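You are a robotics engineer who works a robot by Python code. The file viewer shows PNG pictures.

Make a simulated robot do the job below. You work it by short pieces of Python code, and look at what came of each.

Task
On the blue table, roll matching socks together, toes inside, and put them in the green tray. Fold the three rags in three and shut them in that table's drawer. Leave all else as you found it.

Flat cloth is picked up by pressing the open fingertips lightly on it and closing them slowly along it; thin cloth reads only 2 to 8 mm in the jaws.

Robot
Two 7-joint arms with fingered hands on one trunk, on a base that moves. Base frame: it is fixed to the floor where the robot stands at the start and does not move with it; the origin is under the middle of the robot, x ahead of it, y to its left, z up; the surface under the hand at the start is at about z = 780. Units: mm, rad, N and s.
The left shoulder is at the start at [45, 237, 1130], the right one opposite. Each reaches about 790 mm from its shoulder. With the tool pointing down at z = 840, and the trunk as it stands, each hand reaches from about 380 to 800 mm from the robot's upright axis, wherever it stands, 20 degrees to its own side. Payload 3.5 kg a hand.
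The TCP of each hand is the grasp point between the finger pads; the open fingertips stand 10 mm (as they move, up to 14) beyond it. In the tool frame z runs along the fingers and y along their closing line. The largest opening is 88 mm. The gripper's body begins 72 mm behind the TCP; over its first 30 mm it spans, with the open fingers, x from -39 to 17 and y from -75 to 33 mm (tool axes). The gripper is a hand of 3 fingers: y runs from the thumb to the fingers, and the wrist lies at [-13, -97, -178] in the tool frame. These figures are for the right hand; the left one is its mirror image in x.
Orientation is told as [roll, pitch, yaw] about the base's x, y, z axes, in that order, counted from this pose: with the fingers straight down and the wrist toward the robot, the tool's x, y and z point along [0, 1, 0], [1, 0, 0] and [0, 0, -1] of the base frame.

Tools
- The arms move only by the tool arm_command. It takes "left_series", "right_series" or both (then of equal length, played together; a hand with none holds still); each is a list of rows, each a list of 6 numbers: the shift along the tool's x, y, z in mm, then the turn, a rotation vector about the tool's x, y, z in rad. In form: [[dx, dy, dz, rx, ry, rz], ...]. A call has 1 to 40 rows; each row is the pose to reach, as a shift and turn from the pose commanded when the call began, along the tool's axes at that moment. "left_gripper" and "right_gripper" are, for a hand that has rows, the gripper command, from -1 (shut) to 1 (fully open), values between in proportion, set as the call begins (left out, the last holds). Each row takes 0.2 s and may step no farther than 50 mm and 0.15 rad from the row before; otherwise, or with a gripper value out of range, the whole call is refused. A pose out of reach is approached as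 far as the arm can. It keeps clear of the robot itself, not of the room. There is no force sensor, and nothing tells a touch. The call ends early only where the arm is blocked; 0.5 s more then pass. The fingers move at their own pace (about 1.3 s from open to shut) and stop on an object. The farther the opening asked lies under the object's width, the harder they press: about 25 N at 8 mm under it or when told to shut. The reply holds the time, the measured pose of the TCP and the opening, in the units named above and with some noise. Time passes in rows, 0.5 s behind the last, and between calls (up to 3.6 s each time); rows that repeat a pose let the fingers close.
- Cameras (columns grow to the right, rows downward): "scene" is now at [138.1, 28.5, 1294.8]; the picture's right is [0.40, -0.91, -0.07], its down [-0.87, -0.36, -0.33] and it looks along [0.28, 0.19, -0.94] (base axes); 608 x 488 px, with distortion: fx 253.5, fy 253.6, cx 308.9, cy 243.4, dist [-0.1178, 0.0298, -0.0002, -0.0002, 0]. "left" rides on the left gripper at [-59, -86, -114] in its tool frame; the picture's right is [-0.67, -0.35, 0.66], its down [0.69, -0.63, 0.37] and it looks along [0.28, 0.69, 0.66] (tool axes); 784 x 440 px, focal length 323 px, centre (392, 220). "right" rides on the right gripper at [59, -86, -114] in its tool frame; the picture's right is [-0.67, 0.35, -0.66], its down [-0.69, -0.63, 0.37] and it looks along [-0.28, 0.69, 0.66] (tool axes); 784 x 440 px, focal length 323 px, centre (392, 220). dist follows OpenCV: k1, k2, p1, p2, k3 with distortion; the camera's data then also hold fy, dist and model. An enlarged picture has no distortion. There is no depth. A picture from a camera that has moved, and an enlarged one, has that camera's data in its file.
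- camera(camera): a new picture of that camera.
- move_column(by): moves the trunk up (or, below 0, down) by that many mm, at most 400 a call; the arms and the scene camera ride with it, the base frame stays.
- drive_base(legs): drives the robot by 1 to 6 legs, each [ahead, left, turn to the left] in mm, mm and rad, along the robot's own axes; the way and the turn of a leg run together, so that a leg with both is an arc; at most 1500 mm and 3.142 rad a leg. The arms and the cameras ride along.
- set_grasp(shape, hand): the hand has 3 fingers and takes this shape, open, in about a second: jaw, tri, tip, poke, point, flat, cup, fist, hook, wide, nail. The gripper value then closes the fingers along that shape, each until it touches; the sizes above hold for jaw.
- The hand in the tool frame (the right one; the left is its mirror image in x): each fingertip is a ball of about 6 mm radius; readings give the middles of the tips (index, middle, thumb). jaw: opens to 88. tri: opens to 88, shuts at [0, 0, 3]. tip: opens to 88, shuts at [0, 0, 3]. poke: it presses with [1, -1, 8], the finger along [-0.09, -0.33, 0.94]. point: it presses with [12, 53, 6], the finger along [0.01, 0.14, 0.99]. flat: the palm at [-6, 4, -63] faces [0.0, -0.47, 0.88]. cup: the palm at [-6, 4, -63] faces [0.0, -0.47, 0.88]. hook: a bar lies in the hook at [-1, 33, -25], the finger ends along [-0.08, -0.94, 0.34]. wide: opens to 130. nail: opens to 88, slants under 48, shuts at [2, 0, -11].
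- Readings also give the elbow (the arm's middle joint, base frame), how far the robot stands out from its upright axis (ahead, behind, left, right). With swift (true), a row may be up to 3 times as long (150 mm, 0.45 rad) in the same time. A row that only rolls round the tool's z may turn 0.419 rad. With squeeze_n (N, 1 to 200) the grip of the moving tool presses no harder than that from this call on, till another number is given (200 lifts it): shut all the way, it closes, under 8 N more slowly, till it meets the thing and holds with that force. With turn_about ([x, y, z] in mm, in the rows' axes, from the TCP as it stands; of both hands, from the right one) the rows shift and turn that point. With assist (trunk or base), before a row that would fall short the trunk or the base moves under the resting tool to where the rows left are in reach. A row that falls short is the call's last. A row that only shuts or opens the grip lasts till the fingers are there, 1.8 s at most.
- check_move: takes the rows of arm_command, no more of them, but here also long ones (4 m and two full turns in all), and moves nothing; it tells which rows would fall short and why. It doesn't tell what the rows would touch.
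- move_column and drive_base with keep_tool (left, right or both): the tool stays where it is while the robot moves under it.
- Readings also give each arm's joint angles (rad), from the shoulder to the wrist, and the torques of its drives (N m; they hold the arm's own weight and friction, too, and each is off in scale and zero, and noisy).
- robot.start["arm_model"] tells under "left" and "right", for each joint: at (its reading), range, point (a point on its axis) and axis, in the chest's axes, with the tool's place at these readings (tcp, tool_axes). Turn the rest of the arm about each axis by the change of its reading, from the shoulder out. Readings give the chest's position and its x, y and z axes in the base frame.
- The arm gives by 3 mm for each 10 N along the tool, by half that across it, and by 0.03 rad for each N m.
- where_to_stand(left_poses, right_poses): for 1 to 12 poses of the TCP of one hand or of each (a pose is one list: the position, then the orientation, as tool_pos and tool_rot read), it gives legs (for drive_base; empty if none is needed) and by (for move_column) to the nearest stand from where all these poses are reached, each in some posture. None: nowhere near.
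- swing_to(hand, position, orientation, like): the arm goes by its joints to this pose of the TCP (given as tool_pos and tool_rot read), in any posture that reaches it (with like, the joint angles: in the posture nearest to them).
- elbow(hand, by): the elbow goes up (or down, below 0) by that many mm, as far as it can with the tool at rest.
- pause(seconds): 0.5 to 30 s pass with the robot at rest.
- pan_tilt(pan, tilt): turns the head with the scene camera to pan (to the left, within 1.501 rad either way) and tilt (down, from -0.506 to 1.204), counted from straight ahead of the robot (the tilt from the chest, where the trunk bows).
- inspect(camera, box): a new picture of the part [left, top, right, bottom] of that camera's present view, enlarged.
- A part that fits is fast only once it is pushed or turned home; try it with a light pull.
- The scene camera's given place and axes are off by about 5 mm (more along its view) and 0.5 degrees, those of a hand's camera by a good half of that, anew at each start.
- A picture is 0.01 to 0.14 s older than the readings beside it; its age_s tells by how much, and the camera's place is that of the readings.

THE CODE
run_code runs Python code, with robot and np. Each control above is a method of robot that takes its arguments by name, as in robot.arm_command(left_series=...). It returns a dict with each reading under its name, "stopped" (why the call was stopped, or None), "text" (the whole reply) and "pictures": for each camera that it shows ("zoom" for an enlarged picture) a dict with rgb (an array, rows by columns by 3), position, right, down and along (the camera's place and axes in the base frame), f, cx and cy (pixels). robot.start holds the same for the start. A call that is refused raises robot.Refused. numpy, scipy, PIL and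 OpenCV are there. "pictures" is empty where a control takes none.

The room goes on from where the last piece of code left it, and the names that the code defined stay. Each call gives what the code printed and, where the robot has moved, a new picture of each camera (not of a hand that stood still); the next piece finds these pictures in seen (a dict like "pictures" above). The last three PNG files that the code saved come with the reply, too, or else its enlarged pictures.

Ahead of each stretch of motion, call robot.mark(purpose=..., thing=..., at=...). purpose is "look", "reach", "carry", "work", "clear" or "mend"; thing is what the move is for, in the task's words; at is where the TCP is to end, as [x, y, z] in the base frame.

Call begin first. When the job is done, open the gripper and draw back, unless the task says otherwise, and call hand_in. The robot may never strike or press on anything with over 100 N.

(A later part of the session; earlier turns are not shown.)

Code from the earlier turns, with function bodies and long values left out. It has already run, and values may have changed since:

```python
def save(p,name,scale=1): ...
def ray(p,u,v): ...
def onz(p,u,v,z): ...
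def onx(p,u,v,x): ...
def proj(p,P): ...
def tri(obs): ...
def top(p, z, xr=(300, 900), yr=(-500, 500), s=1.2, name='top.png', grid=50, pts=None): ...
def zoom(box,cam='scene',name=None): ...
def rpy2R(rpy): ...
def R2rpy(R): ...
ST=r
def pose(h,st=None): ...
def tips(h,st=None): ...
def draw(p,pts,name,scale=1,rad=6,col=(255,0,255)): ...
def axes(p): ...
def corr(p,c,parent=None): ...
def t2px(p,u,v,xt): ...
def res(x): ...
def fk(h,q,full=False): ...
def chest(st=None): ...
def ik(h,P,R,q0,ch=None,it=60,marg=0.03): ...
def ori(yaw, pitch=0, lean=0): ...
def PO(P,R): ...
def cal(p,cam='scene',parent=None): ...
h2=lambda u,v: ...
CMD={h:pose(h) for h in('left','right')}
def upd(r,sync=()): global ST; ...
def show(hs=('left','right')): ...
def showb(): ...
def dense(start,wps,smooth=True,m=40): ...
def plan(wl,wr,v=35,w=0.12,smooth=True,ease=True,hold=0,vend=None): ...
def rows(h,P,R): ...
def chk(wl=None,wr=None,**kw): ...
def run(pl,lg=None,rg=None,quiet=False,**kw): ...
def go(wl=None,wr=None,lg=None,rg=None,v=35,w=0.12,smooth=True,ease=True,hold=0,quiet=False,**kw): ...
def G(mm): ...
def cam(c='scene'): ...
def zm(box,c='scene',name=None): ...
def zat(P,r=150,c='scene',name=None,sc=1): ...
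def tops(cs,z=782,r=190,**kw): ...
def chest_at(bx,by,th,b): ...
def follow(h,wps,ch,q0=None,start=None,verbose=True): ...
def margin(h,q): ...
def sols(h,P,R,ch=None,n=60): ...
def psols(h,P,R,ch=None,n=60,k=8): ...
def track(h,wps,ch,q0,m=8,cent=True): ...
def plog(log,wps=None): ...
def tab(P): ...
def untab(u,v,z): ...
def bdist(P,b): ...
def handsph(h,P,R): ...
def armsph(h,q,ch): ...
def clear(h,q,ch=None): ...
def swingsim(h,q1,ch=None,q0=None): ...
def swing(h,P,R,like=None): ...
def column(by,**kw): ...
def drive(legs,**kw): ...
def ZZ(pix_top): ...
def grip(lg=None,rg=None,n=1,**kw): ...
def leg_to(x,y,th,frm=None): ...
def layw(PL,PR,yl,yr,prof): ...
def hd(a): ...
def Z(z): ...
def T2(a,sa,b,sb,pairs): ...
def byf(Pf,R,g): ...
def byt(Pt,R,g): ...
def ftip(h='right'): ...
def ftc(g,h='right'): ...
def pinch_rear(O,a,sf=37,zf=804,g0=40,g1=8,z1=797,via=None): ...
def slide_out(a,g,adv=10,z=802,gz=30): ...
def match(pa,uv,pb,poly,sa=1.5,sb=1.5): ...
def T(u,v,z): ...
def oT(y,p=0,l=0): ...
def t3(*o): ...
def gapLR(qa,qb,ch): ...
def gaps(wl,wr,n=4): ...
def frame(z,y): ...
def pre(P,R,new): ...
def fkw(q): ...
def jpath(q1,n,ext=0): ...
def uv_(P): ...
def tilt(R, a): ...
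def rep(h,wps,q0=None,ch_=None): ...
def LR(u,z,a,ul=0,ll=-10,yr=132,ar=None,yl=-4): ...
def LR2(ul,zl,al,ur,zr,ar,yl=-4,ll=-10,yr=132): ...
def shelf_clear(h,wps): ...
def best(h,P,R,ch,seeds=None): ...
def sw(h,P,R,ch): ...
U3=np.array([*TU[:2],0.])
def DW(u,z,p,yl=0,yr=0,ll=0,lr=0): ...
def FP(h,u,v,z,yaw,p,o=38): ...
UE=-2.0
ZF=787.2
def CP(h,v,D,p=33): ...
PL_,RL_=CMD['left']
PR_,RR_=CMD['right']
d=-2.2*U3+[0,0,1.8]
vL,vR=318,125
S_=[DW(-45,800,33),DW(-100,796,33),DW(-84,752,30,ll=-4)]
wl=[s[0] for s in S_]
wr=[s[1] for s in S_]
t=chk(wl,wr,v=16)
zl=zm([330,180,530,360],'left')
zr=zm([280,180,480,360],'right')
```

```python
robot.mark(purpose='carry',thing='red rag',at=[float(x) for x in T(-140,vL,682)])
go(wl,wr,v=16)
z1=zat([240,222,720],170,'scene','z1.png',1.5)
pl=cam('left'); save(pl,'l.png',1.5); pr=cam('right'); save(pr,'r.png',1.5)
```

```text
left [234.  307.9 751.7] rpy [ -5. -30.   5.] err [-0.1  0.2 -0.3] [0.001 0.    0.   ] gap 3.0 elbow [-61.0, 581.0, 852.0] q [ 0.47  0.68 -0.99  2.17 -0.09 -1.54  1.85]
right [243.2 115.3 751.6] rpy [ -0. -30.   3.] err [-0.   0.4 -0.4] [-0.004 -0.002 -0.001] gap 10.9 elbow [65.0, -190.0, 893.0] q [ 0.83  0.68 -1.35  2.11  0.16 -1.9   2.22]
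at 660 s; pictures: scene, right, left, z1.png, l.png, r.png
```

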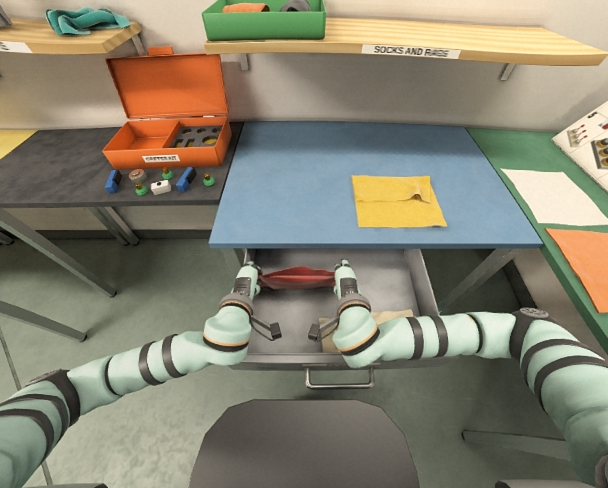

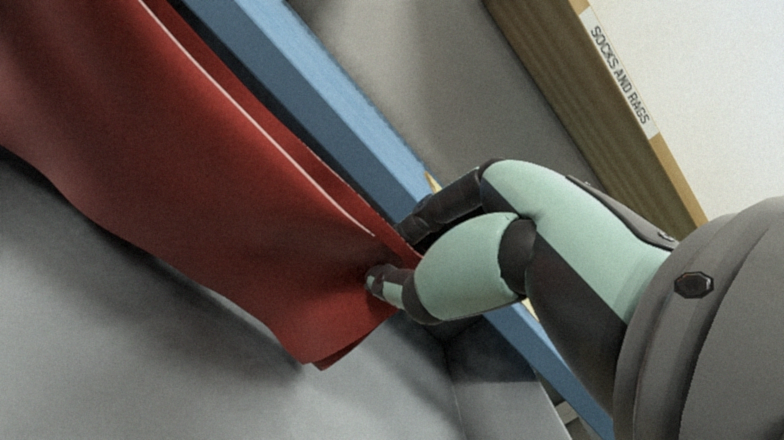

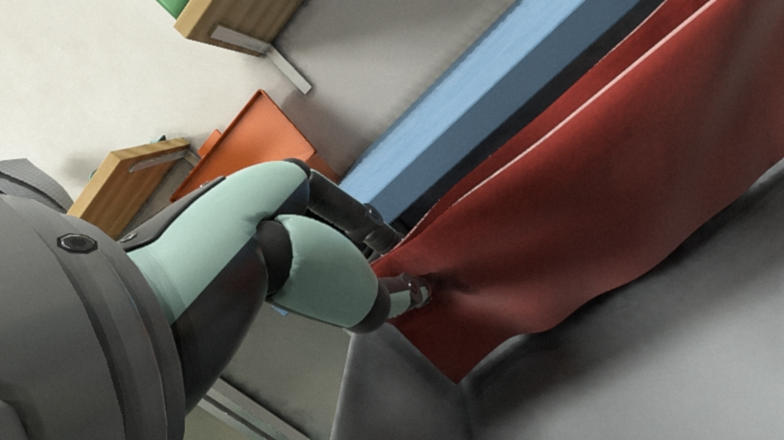

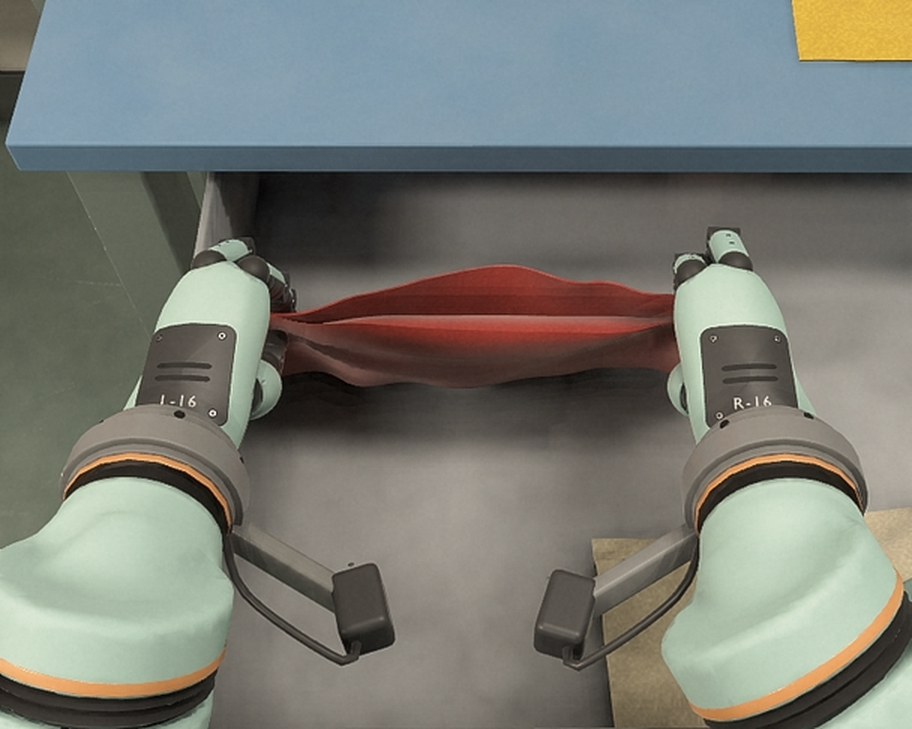

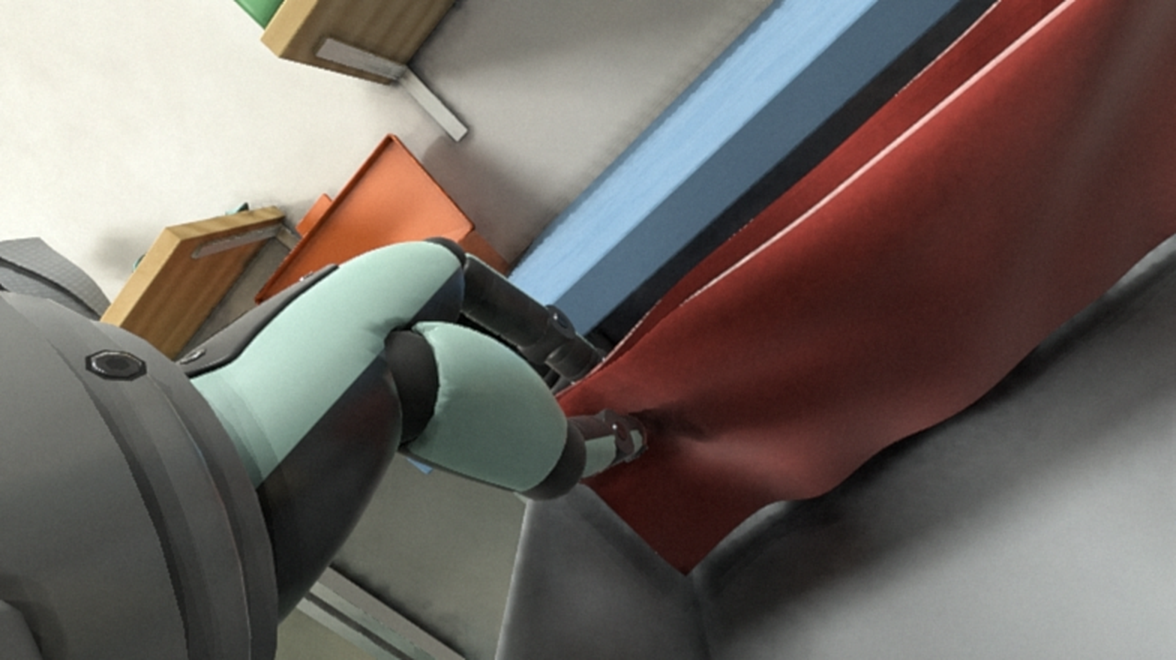

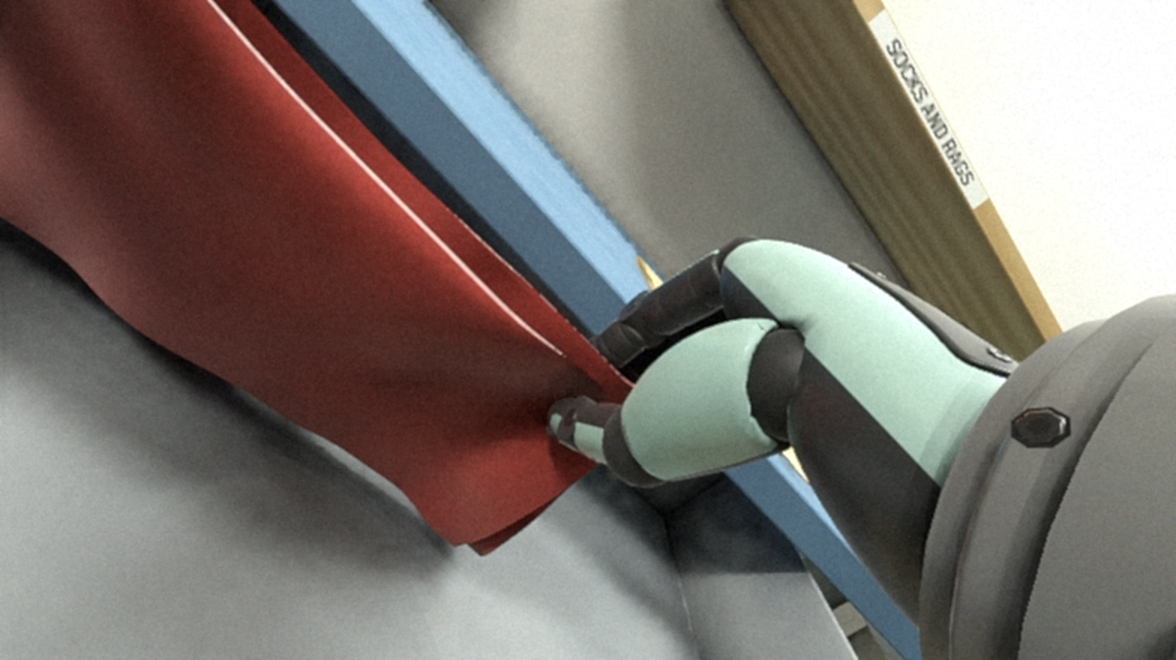

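```python
hemS=[(290,372),(325,377),(355,386),(410,380),(470,388),(540,378),(600,373),(670,373)]
for p_,uvs in [(pl,[(760,510),(810,497),(890,445),(960,410),(1040,335),(1100,290)]),(pr,[(400,490),(330,440),(215,375),(140,340),(70,270),(0,217)])]:
    for uv in uvs:
        P,e,q=match(p_,uv,z1,hemS); print(uv,uv_(P),round(float(e),1),q)
hemR=[(455,546),(400,490),(330,440),(215,375),(140,340),(70,270),(0,217)]
for uv in [(960,410),(1040,335),(1100,290),(1170,240)]:
    P,e,q=match(pl,uv,pr,hemR); print('LR',uv,uv_(P),round(float(e),1),q)
```

```text
(760, 510) [-75. 308. 685.] 0.0 [312. 375.]
(810, 497) [-77. 292. 680.] 0.0 [346. 383.]
(890, 445) [-74. 261. 677.] 0.2 [408. 380.]
(960, 410) [-77. 238. 677.] 0.2 [453. 386.]
(1040, 335) [-80. 209. 686.] 0.0 [511. 382.]
(1100, 290) [-76. 189. 685.] 0.1 [550. 377.]
(400, 490) [-75. 140. 686.] 0.1 [648. 373.]
(330, 440) [-74. 169. 684.] 0.2 [590. 374.]
(215, 375) [-76. 208. 680.] 0.0 [513. 382.]
(140, 340) [-77. 229. 675.] 0.2 [472. 388.]
(70, 270) [-75. 255. 677.] 0.2 [420. 381.]
(0, 217) [-77. 273. 679.] 0.0 [383. 383.]
LR (960, 410) [-51. 233. 651.] 0.0 [156. 347.]
LR (1040, 335) [-48. 196. 656.] 0.0 [259. 400.]
LR (1100, 290) [-60. 180. 670.] 0.1 [298. 422.]
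LR (1170, 240) [-79. 171. 688.] 0.0 [326. 438.]
at 660 s; pictures: none, as the robot has not moved
```

```python
vL,vR=319,125
S_=[DW(-66,736,32,ll=-4),DW(-90,722,28,ll=-5),DW(-112,703,19,ll=-6),DW(-128,681,10,ll=-6)]
wl=[s[0] for s in S_]; wr=[s[1] for s in S_]
# clearance of hand parts to the drawer's walls
def wallclear(h,P,R):
    sx=1 if h=='right' else -1; o=[]
    for n,q,r in [('body',(-39,-75,-72),0),('body2',(-39,33,-72),0),('body3',(-39,-75,-102),0),('cam',(59,-86,-114),26),('flange',(-8,-55,-125),46),('wrist',(-13,-97,-178),52),('knuckle',(-24,45,-50),0),('thumb',(-15,-52,-45),0)]:
        X=uv_(P+R@np.array([sx*q[0],q[1],q[2]]))
        def bd(u0,u1,v0,v1,z0,z1): return np.linalg.norm([max(u0-X[0],0,X[0]-u1),max(v0-X[1],0,X[1]-v1),max(z0-X[2],0,X[2]-z1)])-r
        o.append((round(min(bd(-275,-252,-116,376,640,752),bd(-275,10,355,361,640,748),bd(-275,10,-104,-97,640,748),bd(-2,600,-450,450,756,780),X[2]-657-r)),n))
    return min(o)
print([wallclear('left',*w) for w in wl],[wallclear('right',*w) for w in wr])
t=chk(wl,wr,v=12,w=.08); print(gaps(wl,wr))
if 'short' not in t:
    go(wl,wr,v=12,w=.08)
    z1=zat([215,222,670],170,'scene','z1.png',1.5)
    pl=cam('left'); save(pl,'l.png',1.5); pr=cam('right'); save(pr,'r.png',1.5)
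```

```text
[(7, 'body'), (0, 'body'), (1, 'body'), (2, 'flange')] [(32, 'wrist'), (19, 'cam'), (12, 'cam'), (7, 'cam')]
11 rows: every row is in reach
left fingertips at the last pose, as now bent (base frame): [[197.0, 302.0, 678.0], [198.0, 316.0, 679.0], [185.0, 305.0, 678.0]]
right fingertips at the last pose, as now bent (base frame): [[212.0, 117.0, 681.0], [215.0, 105.0, 682.0], [200.0, 113.0, 681.0]]
([28, 29, 32, 34, 35], [194, 194, 194, 194, 194])
left [190.4 306.9 681.3] rpy [ -6. -10.   3.] err [0.3 0.3 0.3] [-0.001 -0.003 -0.005] gap 3.0 elbow [-71.0, 586.1, 852.0] q [ 0.44  0.7  -0.98  2.11  0.23 -1.49  1.78]
right [199.2 112.9 680.9] rpy [  0. -10.   3.] err [-0.1  0.1 -0.1] [ 0.002  0.004 -0.002] gap 10.9 elbow [55.0, -190.0, 884.0] q [ 0.79  0.66 -1.34  2.05  0.43 -1.8   2.16]
at 666 s; pictures: scene, right, left, z1.png, l.png, r.png
```

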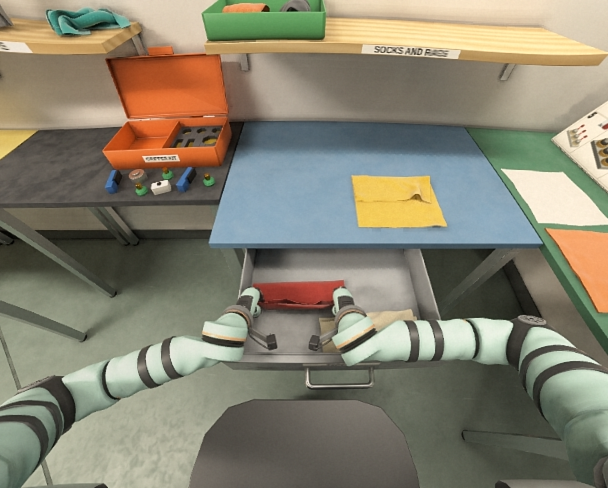

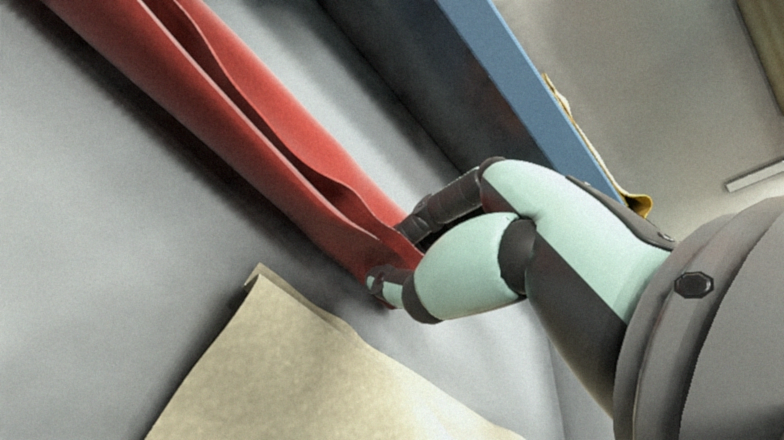

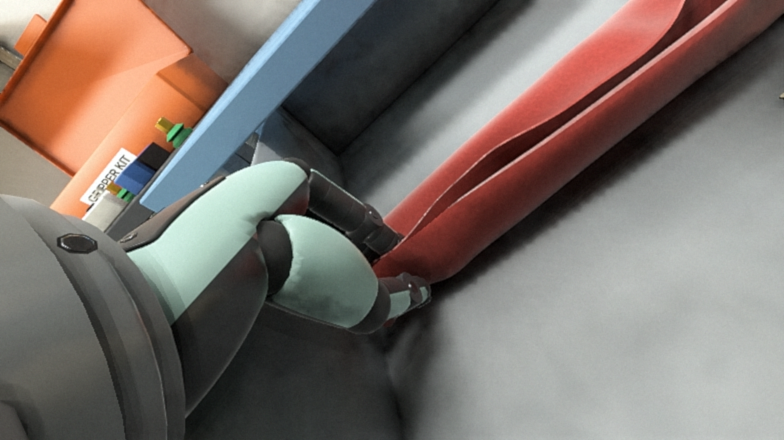

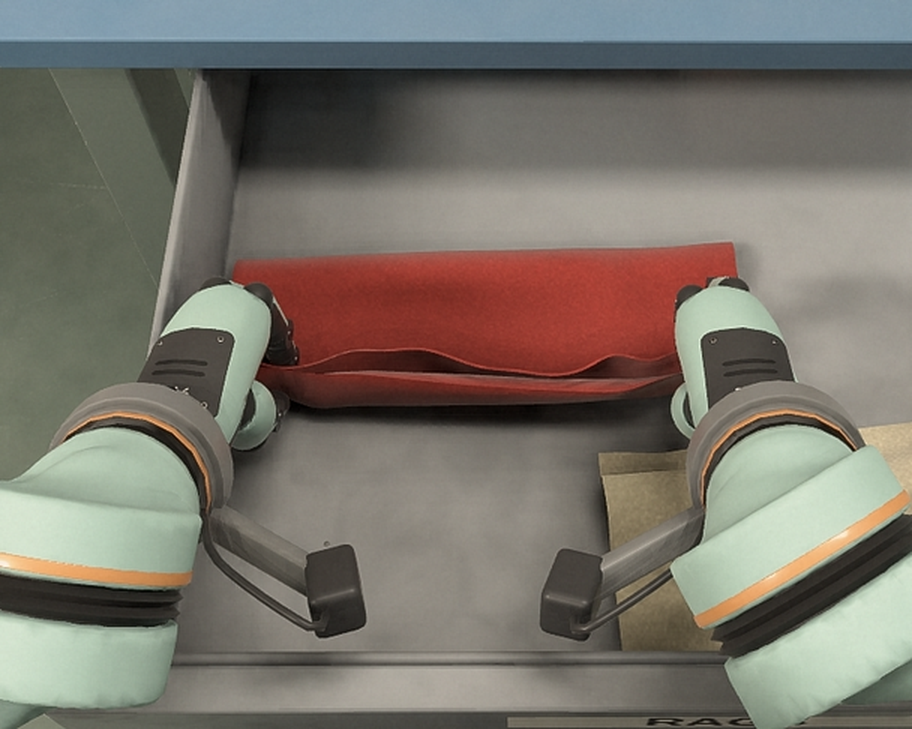

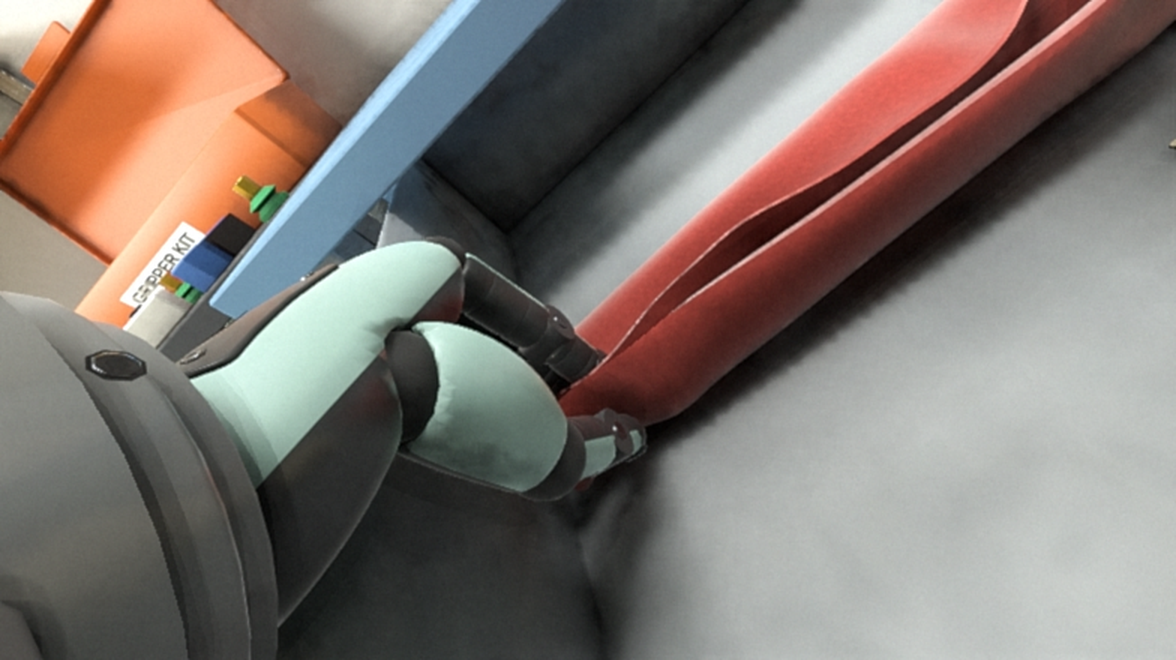

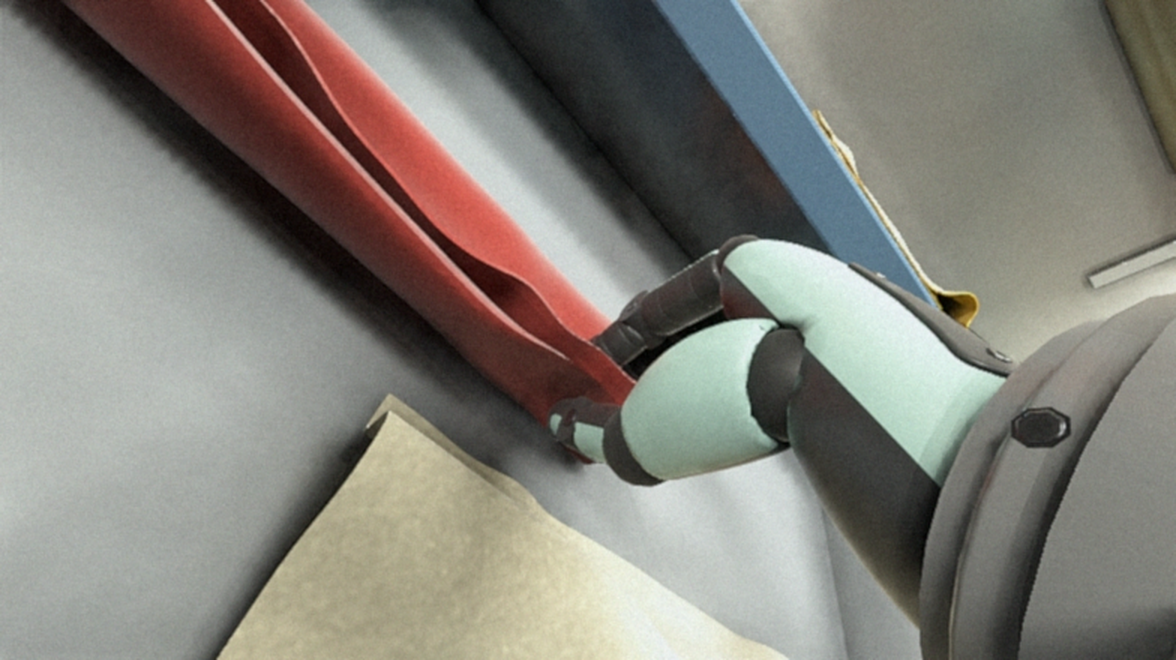

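```python
zr=zm([130,240,380,440],'right'); save(zr,'zr.png',1.5)
A_=[DW(-131,681,6,ll=-6)]
B_=[DW(-148,680,-6,ll=-7),DW(-164,682,-15,ll=-7),DW(-160,730,-12,ll=-7),DW(-120,830,0)]
wl=[s[0] for s in A_+B_]; wr=[s[1] for s in A_+B_]
print([wallclear('left',*w) for w in wl],[wallclear('right',*w) for w in wr])
t=chk(wl,wr,v=16,w=.09); print(gaps(wl,wr))
```

```text
[(3, 'body'), (5, 'body2'), (4, 'body2'), (19, 'knuckle'), (124, 'knuckle')] [(15, 'cam'), (32, 'cam'), (39, 'body'), (60, 'thumb'), (124, 'knuckle')]
16 rows: every row is in reach
left fingertips at the last pose, as now bent (base frame): [[205.0, 303.0, 826.0], [206.0, 317.0, 828.0], [192.0, 307.0, 828.0]]
right fingertips at the last pose, as now bent (base frame): [[219.0, 117.0, 828.0], [223.0, 105.0, 829.0], [207.0, 114.0, 830.0]]
([36, 38, 40, 41, 41, 38, 34, 29, 26, 24], [194, 194, 194, 194, 194, 194, 194, 194, 194, 194])
at 666 s; pictures: scene, zr.png
```

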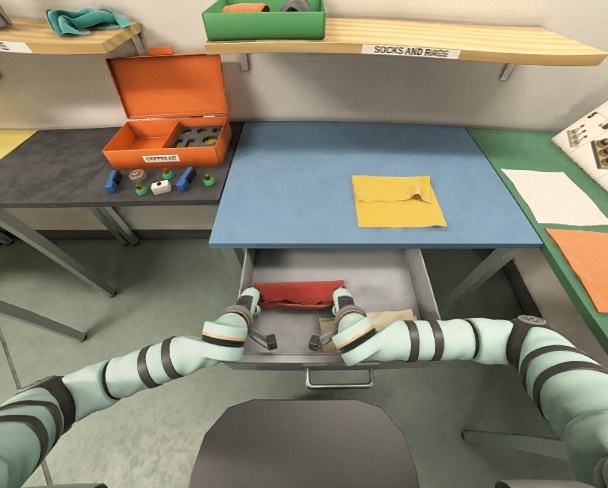

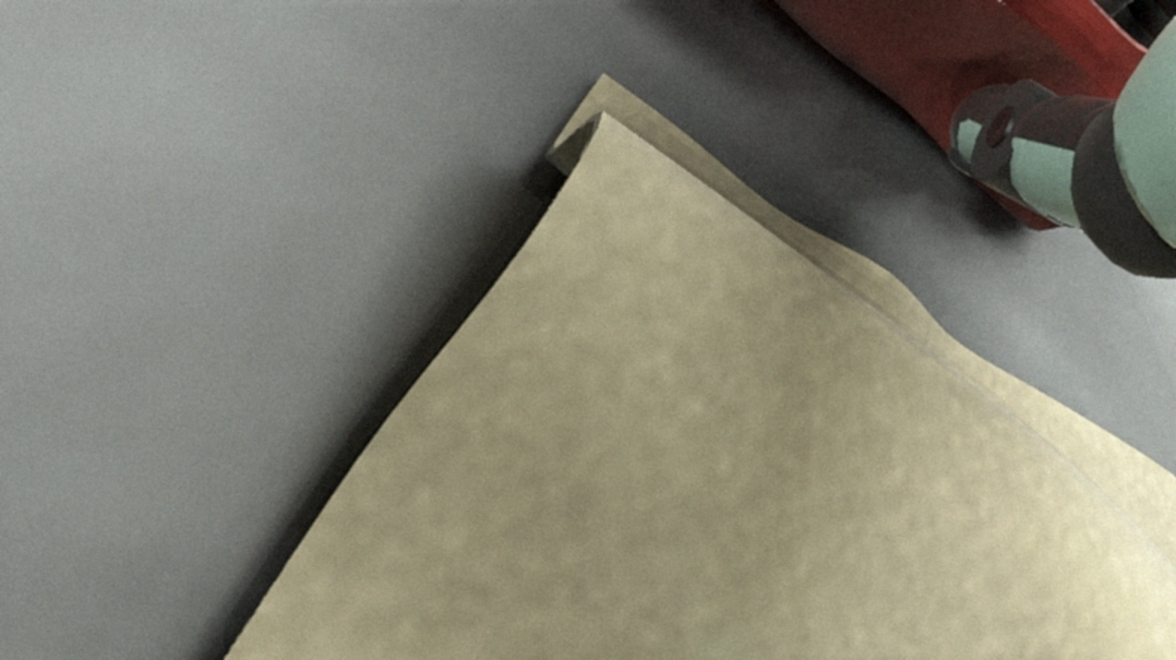

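```python
vL=316
A_=[DW(-131,681,6,ll=-6)]
B_=[DW(-148,679,-6,ll=-7),DW(-164,681,-15,ll=-7),DW(-160,730,-12,ll=-7),DW(-120,830,0)]
wl=[s[0] for s in A_+B_]; wr=[s[1] for s in A_+B_]
robot.mark(purpose='clear',thing='red rag',at=[float(x) for x in wl[-1][0]])
go(wl[:1],wr[:1],lg=G(26),rg=G(26),v=1.6,w=.03,ease=False)
go(wl[1:],wr[1:],v=16,w=.09)
z1=zat([180,130,670],260,'scene','z1.png',1.5)
pl=cam('left'); pr=cam('right')
```

```text
left [188.  303.6 680.6] rpy [-6. -6.  3.] err [ 0.7  0.1 -0.4] [-0.003 -0.001 -0.004] gap 27.1 elbow [-65.0, 583.0, 852.0] q [ 0.46  0.69 -0.95  2.11  0.35 -1.53  1.75]
right [196.5 113.1 681. ] rpy [ 0. -6.  3.] err [0.2 0.4 0. ] [ 0.002  0.002 -0.002] gap 26.1 elbow [58.0, -189.0, 886.0] q [ 0.8   0.67 -1.31  2.06  0.53 -1.8   2.13]
left [199.3 304.5 829.7] rpy [ 0. -0.  2.] err [ 1.1  0.5 -0.3] [ 0.002 -0.003 -0.005] gap 27.4 elbow [30.0, 568.0, 897.0] q [ 0.79  0.68 -0.77  2.36  1.23 -2.36  2.07]
right [207.6 113.7 830.3] rpy [-0. -0.  3.] err [0.4 0.5 0.3] [-0.003 -0.002 -0.003] gap 26.7 elbow [120.0, -185.0, 958.0] q [ 1.08  0.74 -1.06  2.32  1.31 -2.27  2.33]
at 670 s; pictures: scene, right, left, z1.png
```

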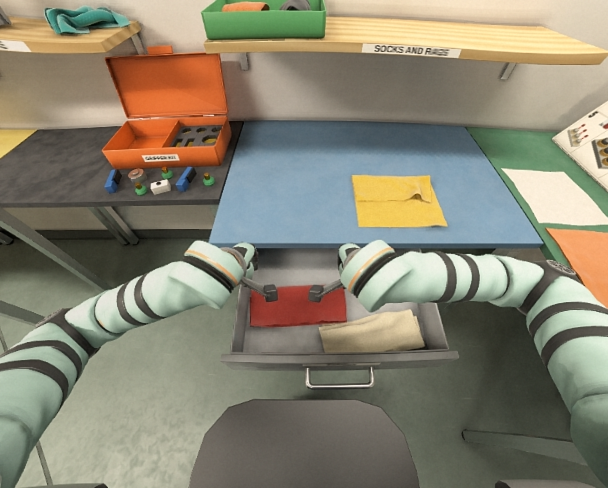

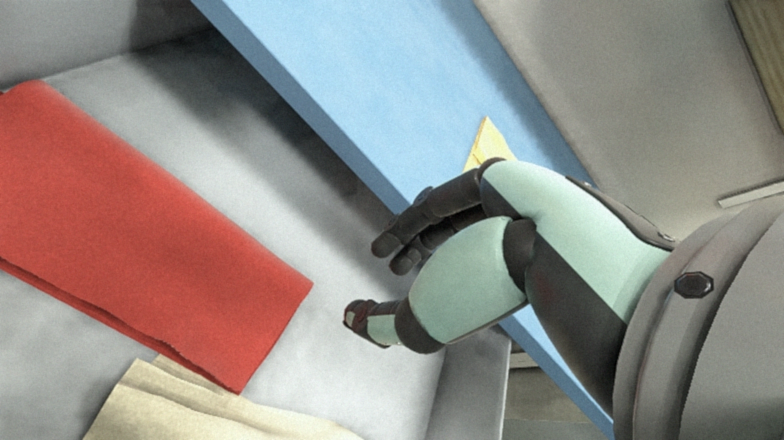

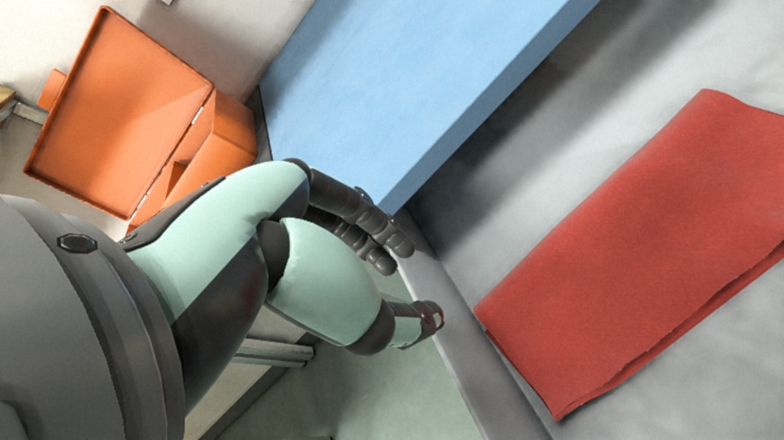

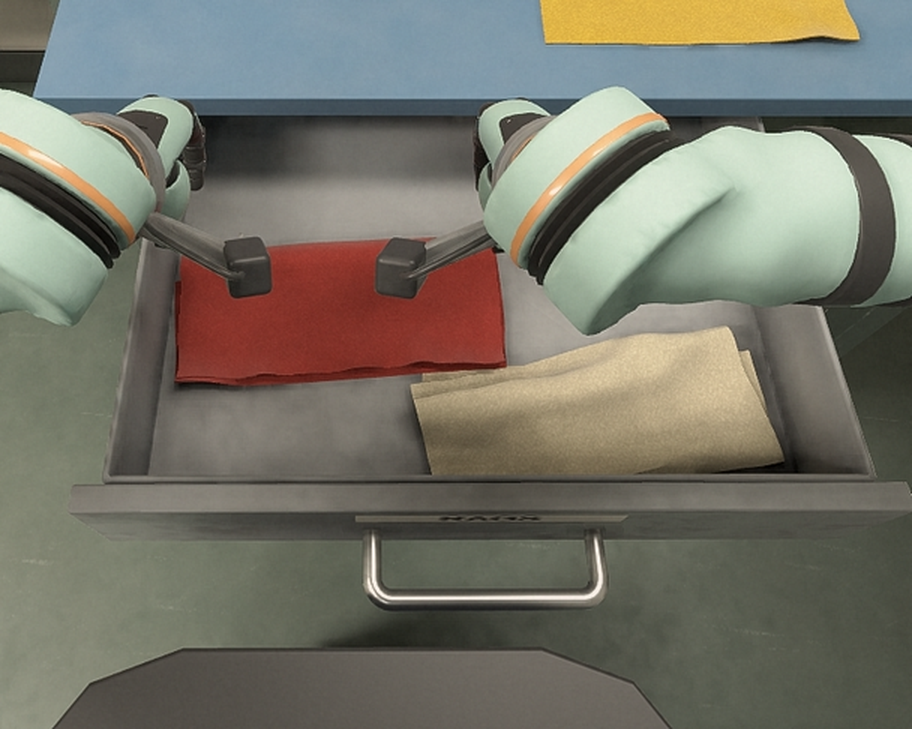

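```python
top([z1],662,xr=(60,350),yr=(-130,380),s=2.0,grid=50,name='top.png')
top([pl,pr],662,xr=(60,350),yr=(-130,380),s=2.0,grid=50,name='top2.png')
za=zat([150,120,665],65,'scene','za.png',1.5)
```

```text
at 670 s; pictures: top.png, top2.png, za.png
```

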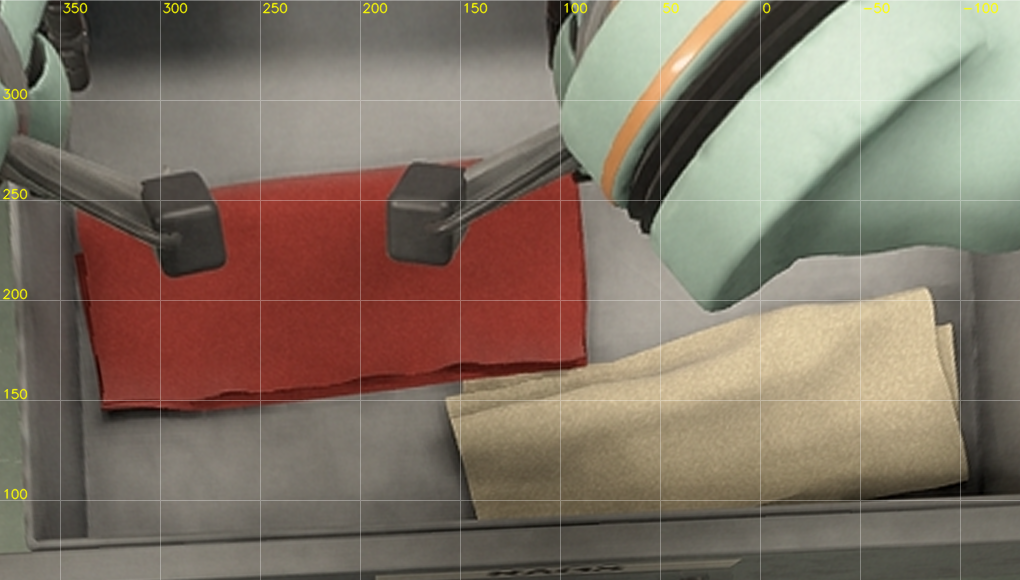

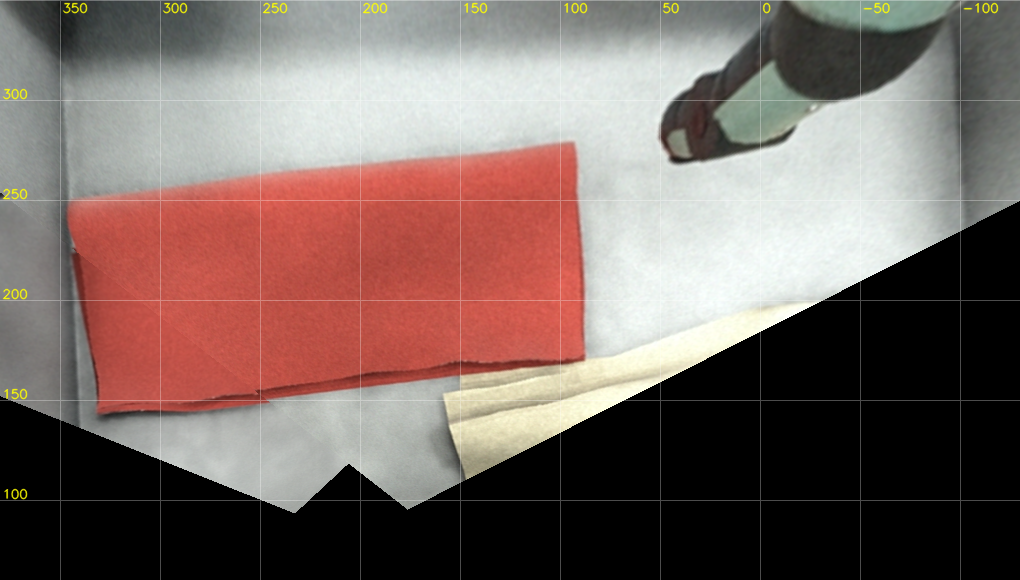

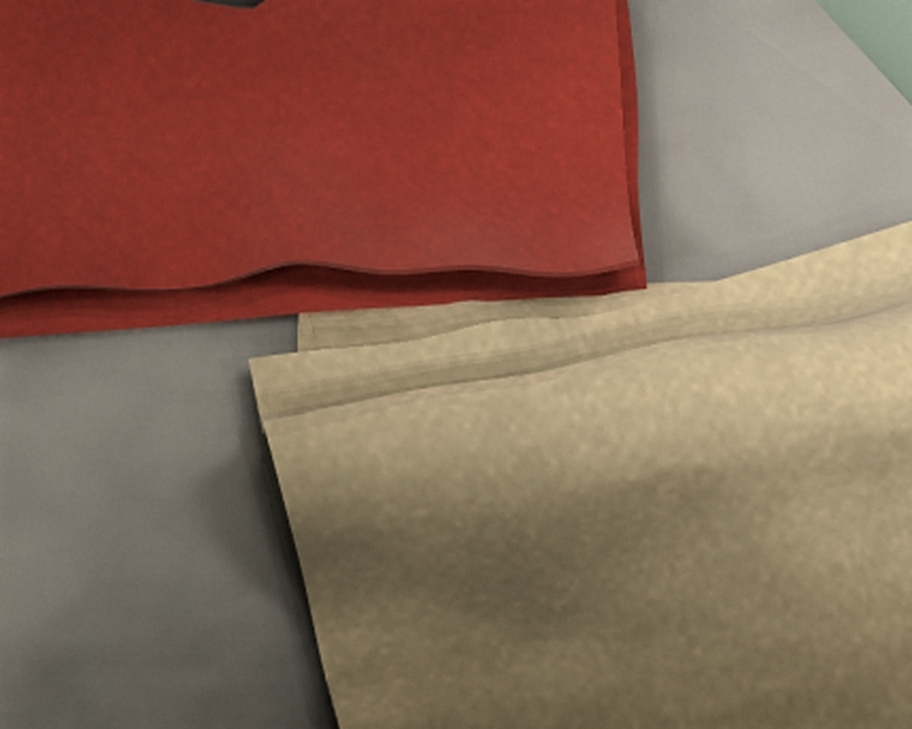

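```python
za=zm([100,0,420,180],'right'); save(za,'za.png',1.5)
print(uv_(onz(pr,213,28,657)))
for uv in [(38,79),(313,283),(241,395),(0,268)]: print('red',uv_(onz(pr,*uv,661)))
for uv in [(474,310),(558,421),(704,89)]: print('red',uv_(onz(pl,*uv,661)))
for uv in [(134,358),(160,355),(362,438)]: print('white',uv_(onz(pr,*uv,665)))
```

```text
[108. 357. 657.]
red [-67. 356. 661.]
red [-49. 101. 661.]
red [-158.   99.  661.]
red [-170.  262.  661.]
red [-71. 353. 661.]
red [-174.  345.  661.]
red [-52. 100. 661.]
white [-173.  174.  665.]
white [-164.  163.  665.]
white [-135.  -16.  665.]
at 670 s; pictures: za.png
```

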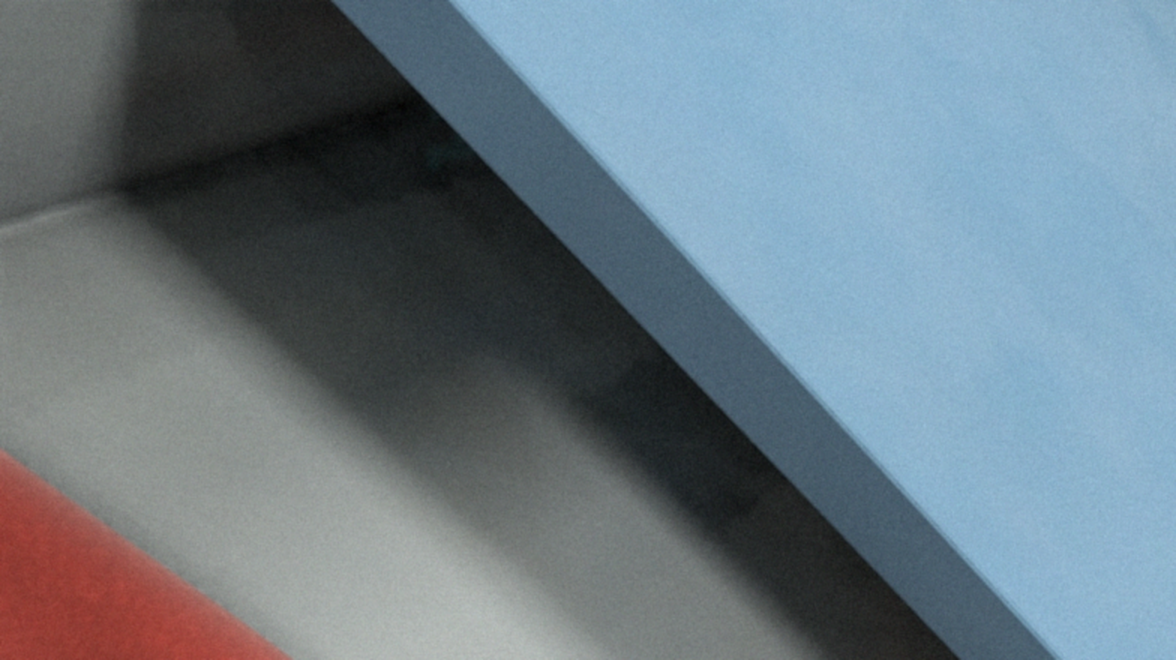

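```python
def TP(h,u,v,z,p,l=0,o=6,yaw=0):
    R=oT(yaw,p,l); return (T(u,v,z)-R@np.array([0,-(o/2+6),3.0]),R)
wl=[TP('left',-155,306,700,0,-4),TP('left',-157,306,666,0,-4)]; wr=[TP('right',-143,124,700,0),TP('right',-144,124,666,0)]
push=lambda z:([TP('left',-90,301,z,10,-4),TP('left',-17,296,z,22,-4)],[TP('right',-84,119,z,10),TP('right',-17,113.5,z,22)])
a_,b_=push(666)
print([wallclear('left',*w) for w in wl+a_],[wallclear('right',*w) for w in wr+b_])
for q in [(0,45,-50),(0,33,-72),(0,33,-87),(0,33,-102),(0,20,-130)]: print(q,uv_(a_[-1][0]+a_[-1][1]@np.array(q)))
t=chk(wl+a_,wr+b_,v=20); print(gaps(wl+a_,wr+b_))
if 'short' not in t:
    robot.mark(purpose='reach',thing='red rag',at=[float(x) for x in wl[-1][0]])
    go(wl[:1],wr[:1],lg=G(6),rg=G(6),v=28) if False else None
    go(wl,wr,lg=G(6),rg=G(6),v=18)
    for h in ('left','right'): print([uv_(t_).tolist() for t_ in tips(h)],tips(h)[:,2].round(1))
```

```text
[(21, 'knuckle'), (5, 'body'), (6, 'flange'), (2, 'flange')] [(46, 'cam'), (18, 'cam'), (40, 'wrist'), (6, 'body2')]
(0, 45, -50) [ 13. 301. 735.]
(0, 33, -72) [ -6. 302. 751.]
(0, 33, -87) [-12. 303. 765.]
(0, 33, -102) [-17. 304. 779.]
(0, 20, -130) [-40. 305. 800.]
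17 rows: every row is in reach
left fingertips at the last pose, as now bent (base frame): [[329.0, 286.0, 677.0], [328.0, 300.0, 676.0], [292.0, 288.0, 663.0]]
right fingertips at the last pose, as now bent (base frame): [[336.0, 113.0, 676.0], [337.0, 99.0, 676.0], [301.0, 106.0, 663.0]]
([20, 19, 19, 20, 21, 22, 21, 20, 20, 19, 18, 18], [189, 186, 184, 183, 183, 183, 183, 182, 182, 183, 183, 183])
left [170.9 292.9 672.7] rpy [-4. -0.  3.] err [0.2 0.  3.7] [-0.    -0.002 -0.003] gap 6.3 elbow [-31.0, 581.0, 866.0] q [ 0.59  0.7  -1.08  2.1   0.52 -1.65  1.88]
right [192.5 112.1 673.6] rpy [-0. -1.  3.] err [0.2 0.6 4.6] [-0.003 -0.009 -0.002] gap 5.6 elbow [72.0, -187.0, 898.0] q [ 0.86  0.68 -1.33  2.03  0.66 -1.77  2.13]
[[-139.0, 301.0, 671.0], [-140.0, 314.0, 670.0], [-156.0, 306.0, 670.0]] [671.1 669.5 670.4]
[[-127.0, 130.0, 671.0], [-126.0, 116.0, 671.0], [-144.0, 125.0, 672.0]] [670.6 670.5 671.5]
at 673 s; pictures: scene, right, left
```

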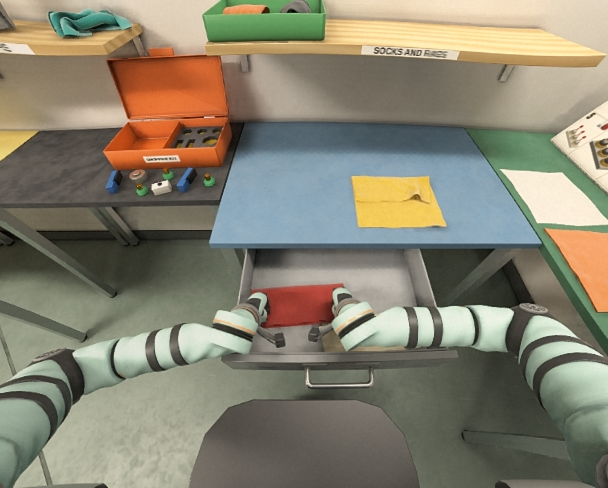

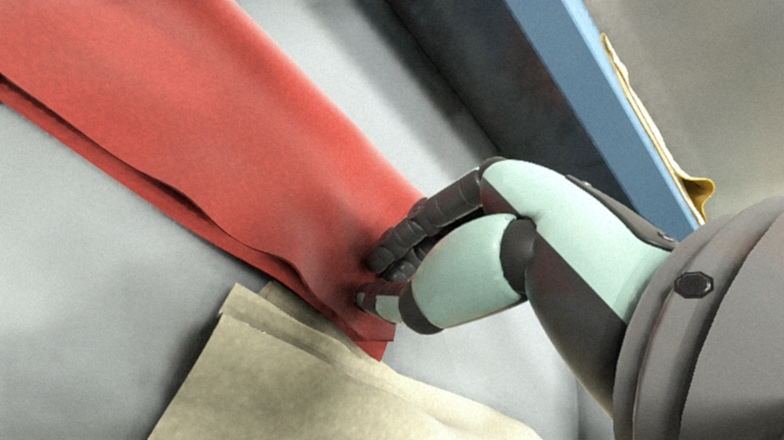

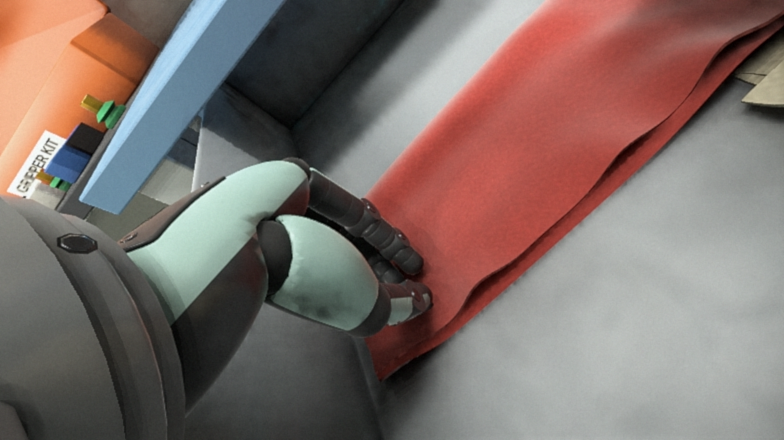

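```python
zl_,zr_=669.6,670.2
wl=[TP('left',-157,306,zl_,0,-4)]; wr=[TP('right',-144,124,zr_,0)]
a_=[TP('left',-92,300,zl_,10,-4),TP('left',-22,295,zl_,22,-4)]; b_=[TP('right',-86,118,zr_,10),TP('right',-22,112.5,zr_,22)]
print([wallclear('left',*w) for w in a_],[wallclear('right',*w) for w in b_])
robot.mark(purpose='carry',thing='red rag',at=[float(x) for x in a_[-1][0]])
go(wl,wr,v=4,ease=False)
go(a_,b_,v=12,w=.06)
for h in ('left','right'): print([uv_(t_).tolist() for t_ in tips(h)],tips(h)[:,2].round(1))
z1=zat([200,130,670],260,'scene','z1.png',1.5)
print('front',[uv_(onz(z1,u/1.5,v/1.5,751)) for u,v in [(200,500)]])
```

```text
[(9, 'flange'), (4, 'flange')] [(42, 'wrist'), (9, 'body2')]
left [170.9 292.9 673.6] rpy [-4.  0.  3.] err [0.2 0.  1. ] [ 0.002  0.002 -0.003] gap 4.6 elbow [-31.0, 581.0, 865.0] q [ 0.58  0.7  -1.08  2.11  0.53 -1.66  1.88]
right [192.6 111.9 674. ] rpy [-0. -0.  3.] err [0.3 0.4 0.8] [-0.003 -0.005 -0.002] gap 6.9 elbow [71.0, -188.0, 897.0] q [ 0.86  0.68 -1.32  2.03  0.66 -1.78  2.13]
left [304.8 288.5 676.7] rpy [ -4. -22.   4.] err [0.5 0.1 1. ] [ 0.    -0.001 -0.003] gap 5.6 elbow [12.0, 549.0, 870.0] q [ 0.74  0.61 -1.12  1.74  0.05 -1.33  1.94]
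right [312.3 105.4 677.7] rpy [ -0. -22.   3.] err [-0.6 -0.3  1.3] [-0.005 -0.     0.   ] gap 6.6 elbow [91.0, -175.0, 910.0] q [ 0.95  0.66 -1.39  1.74  0.2  -1.48  2.16]
[[-5.0, 291.0, 679.0], [-5.0, 305.0, 677.0], [-22.0, 295.0, 671.0]] [678.6 677.  670.6]
[[-5.0, 117.0, 678.0], [-6.0, 103.0, 679.0], [-24.0, 112.0, 671.0]] [677.8 678.8 671. ]
front [array([-251.,  300.,  751.])]
at 677 s; pictures: scene, right, left, z1.png
```

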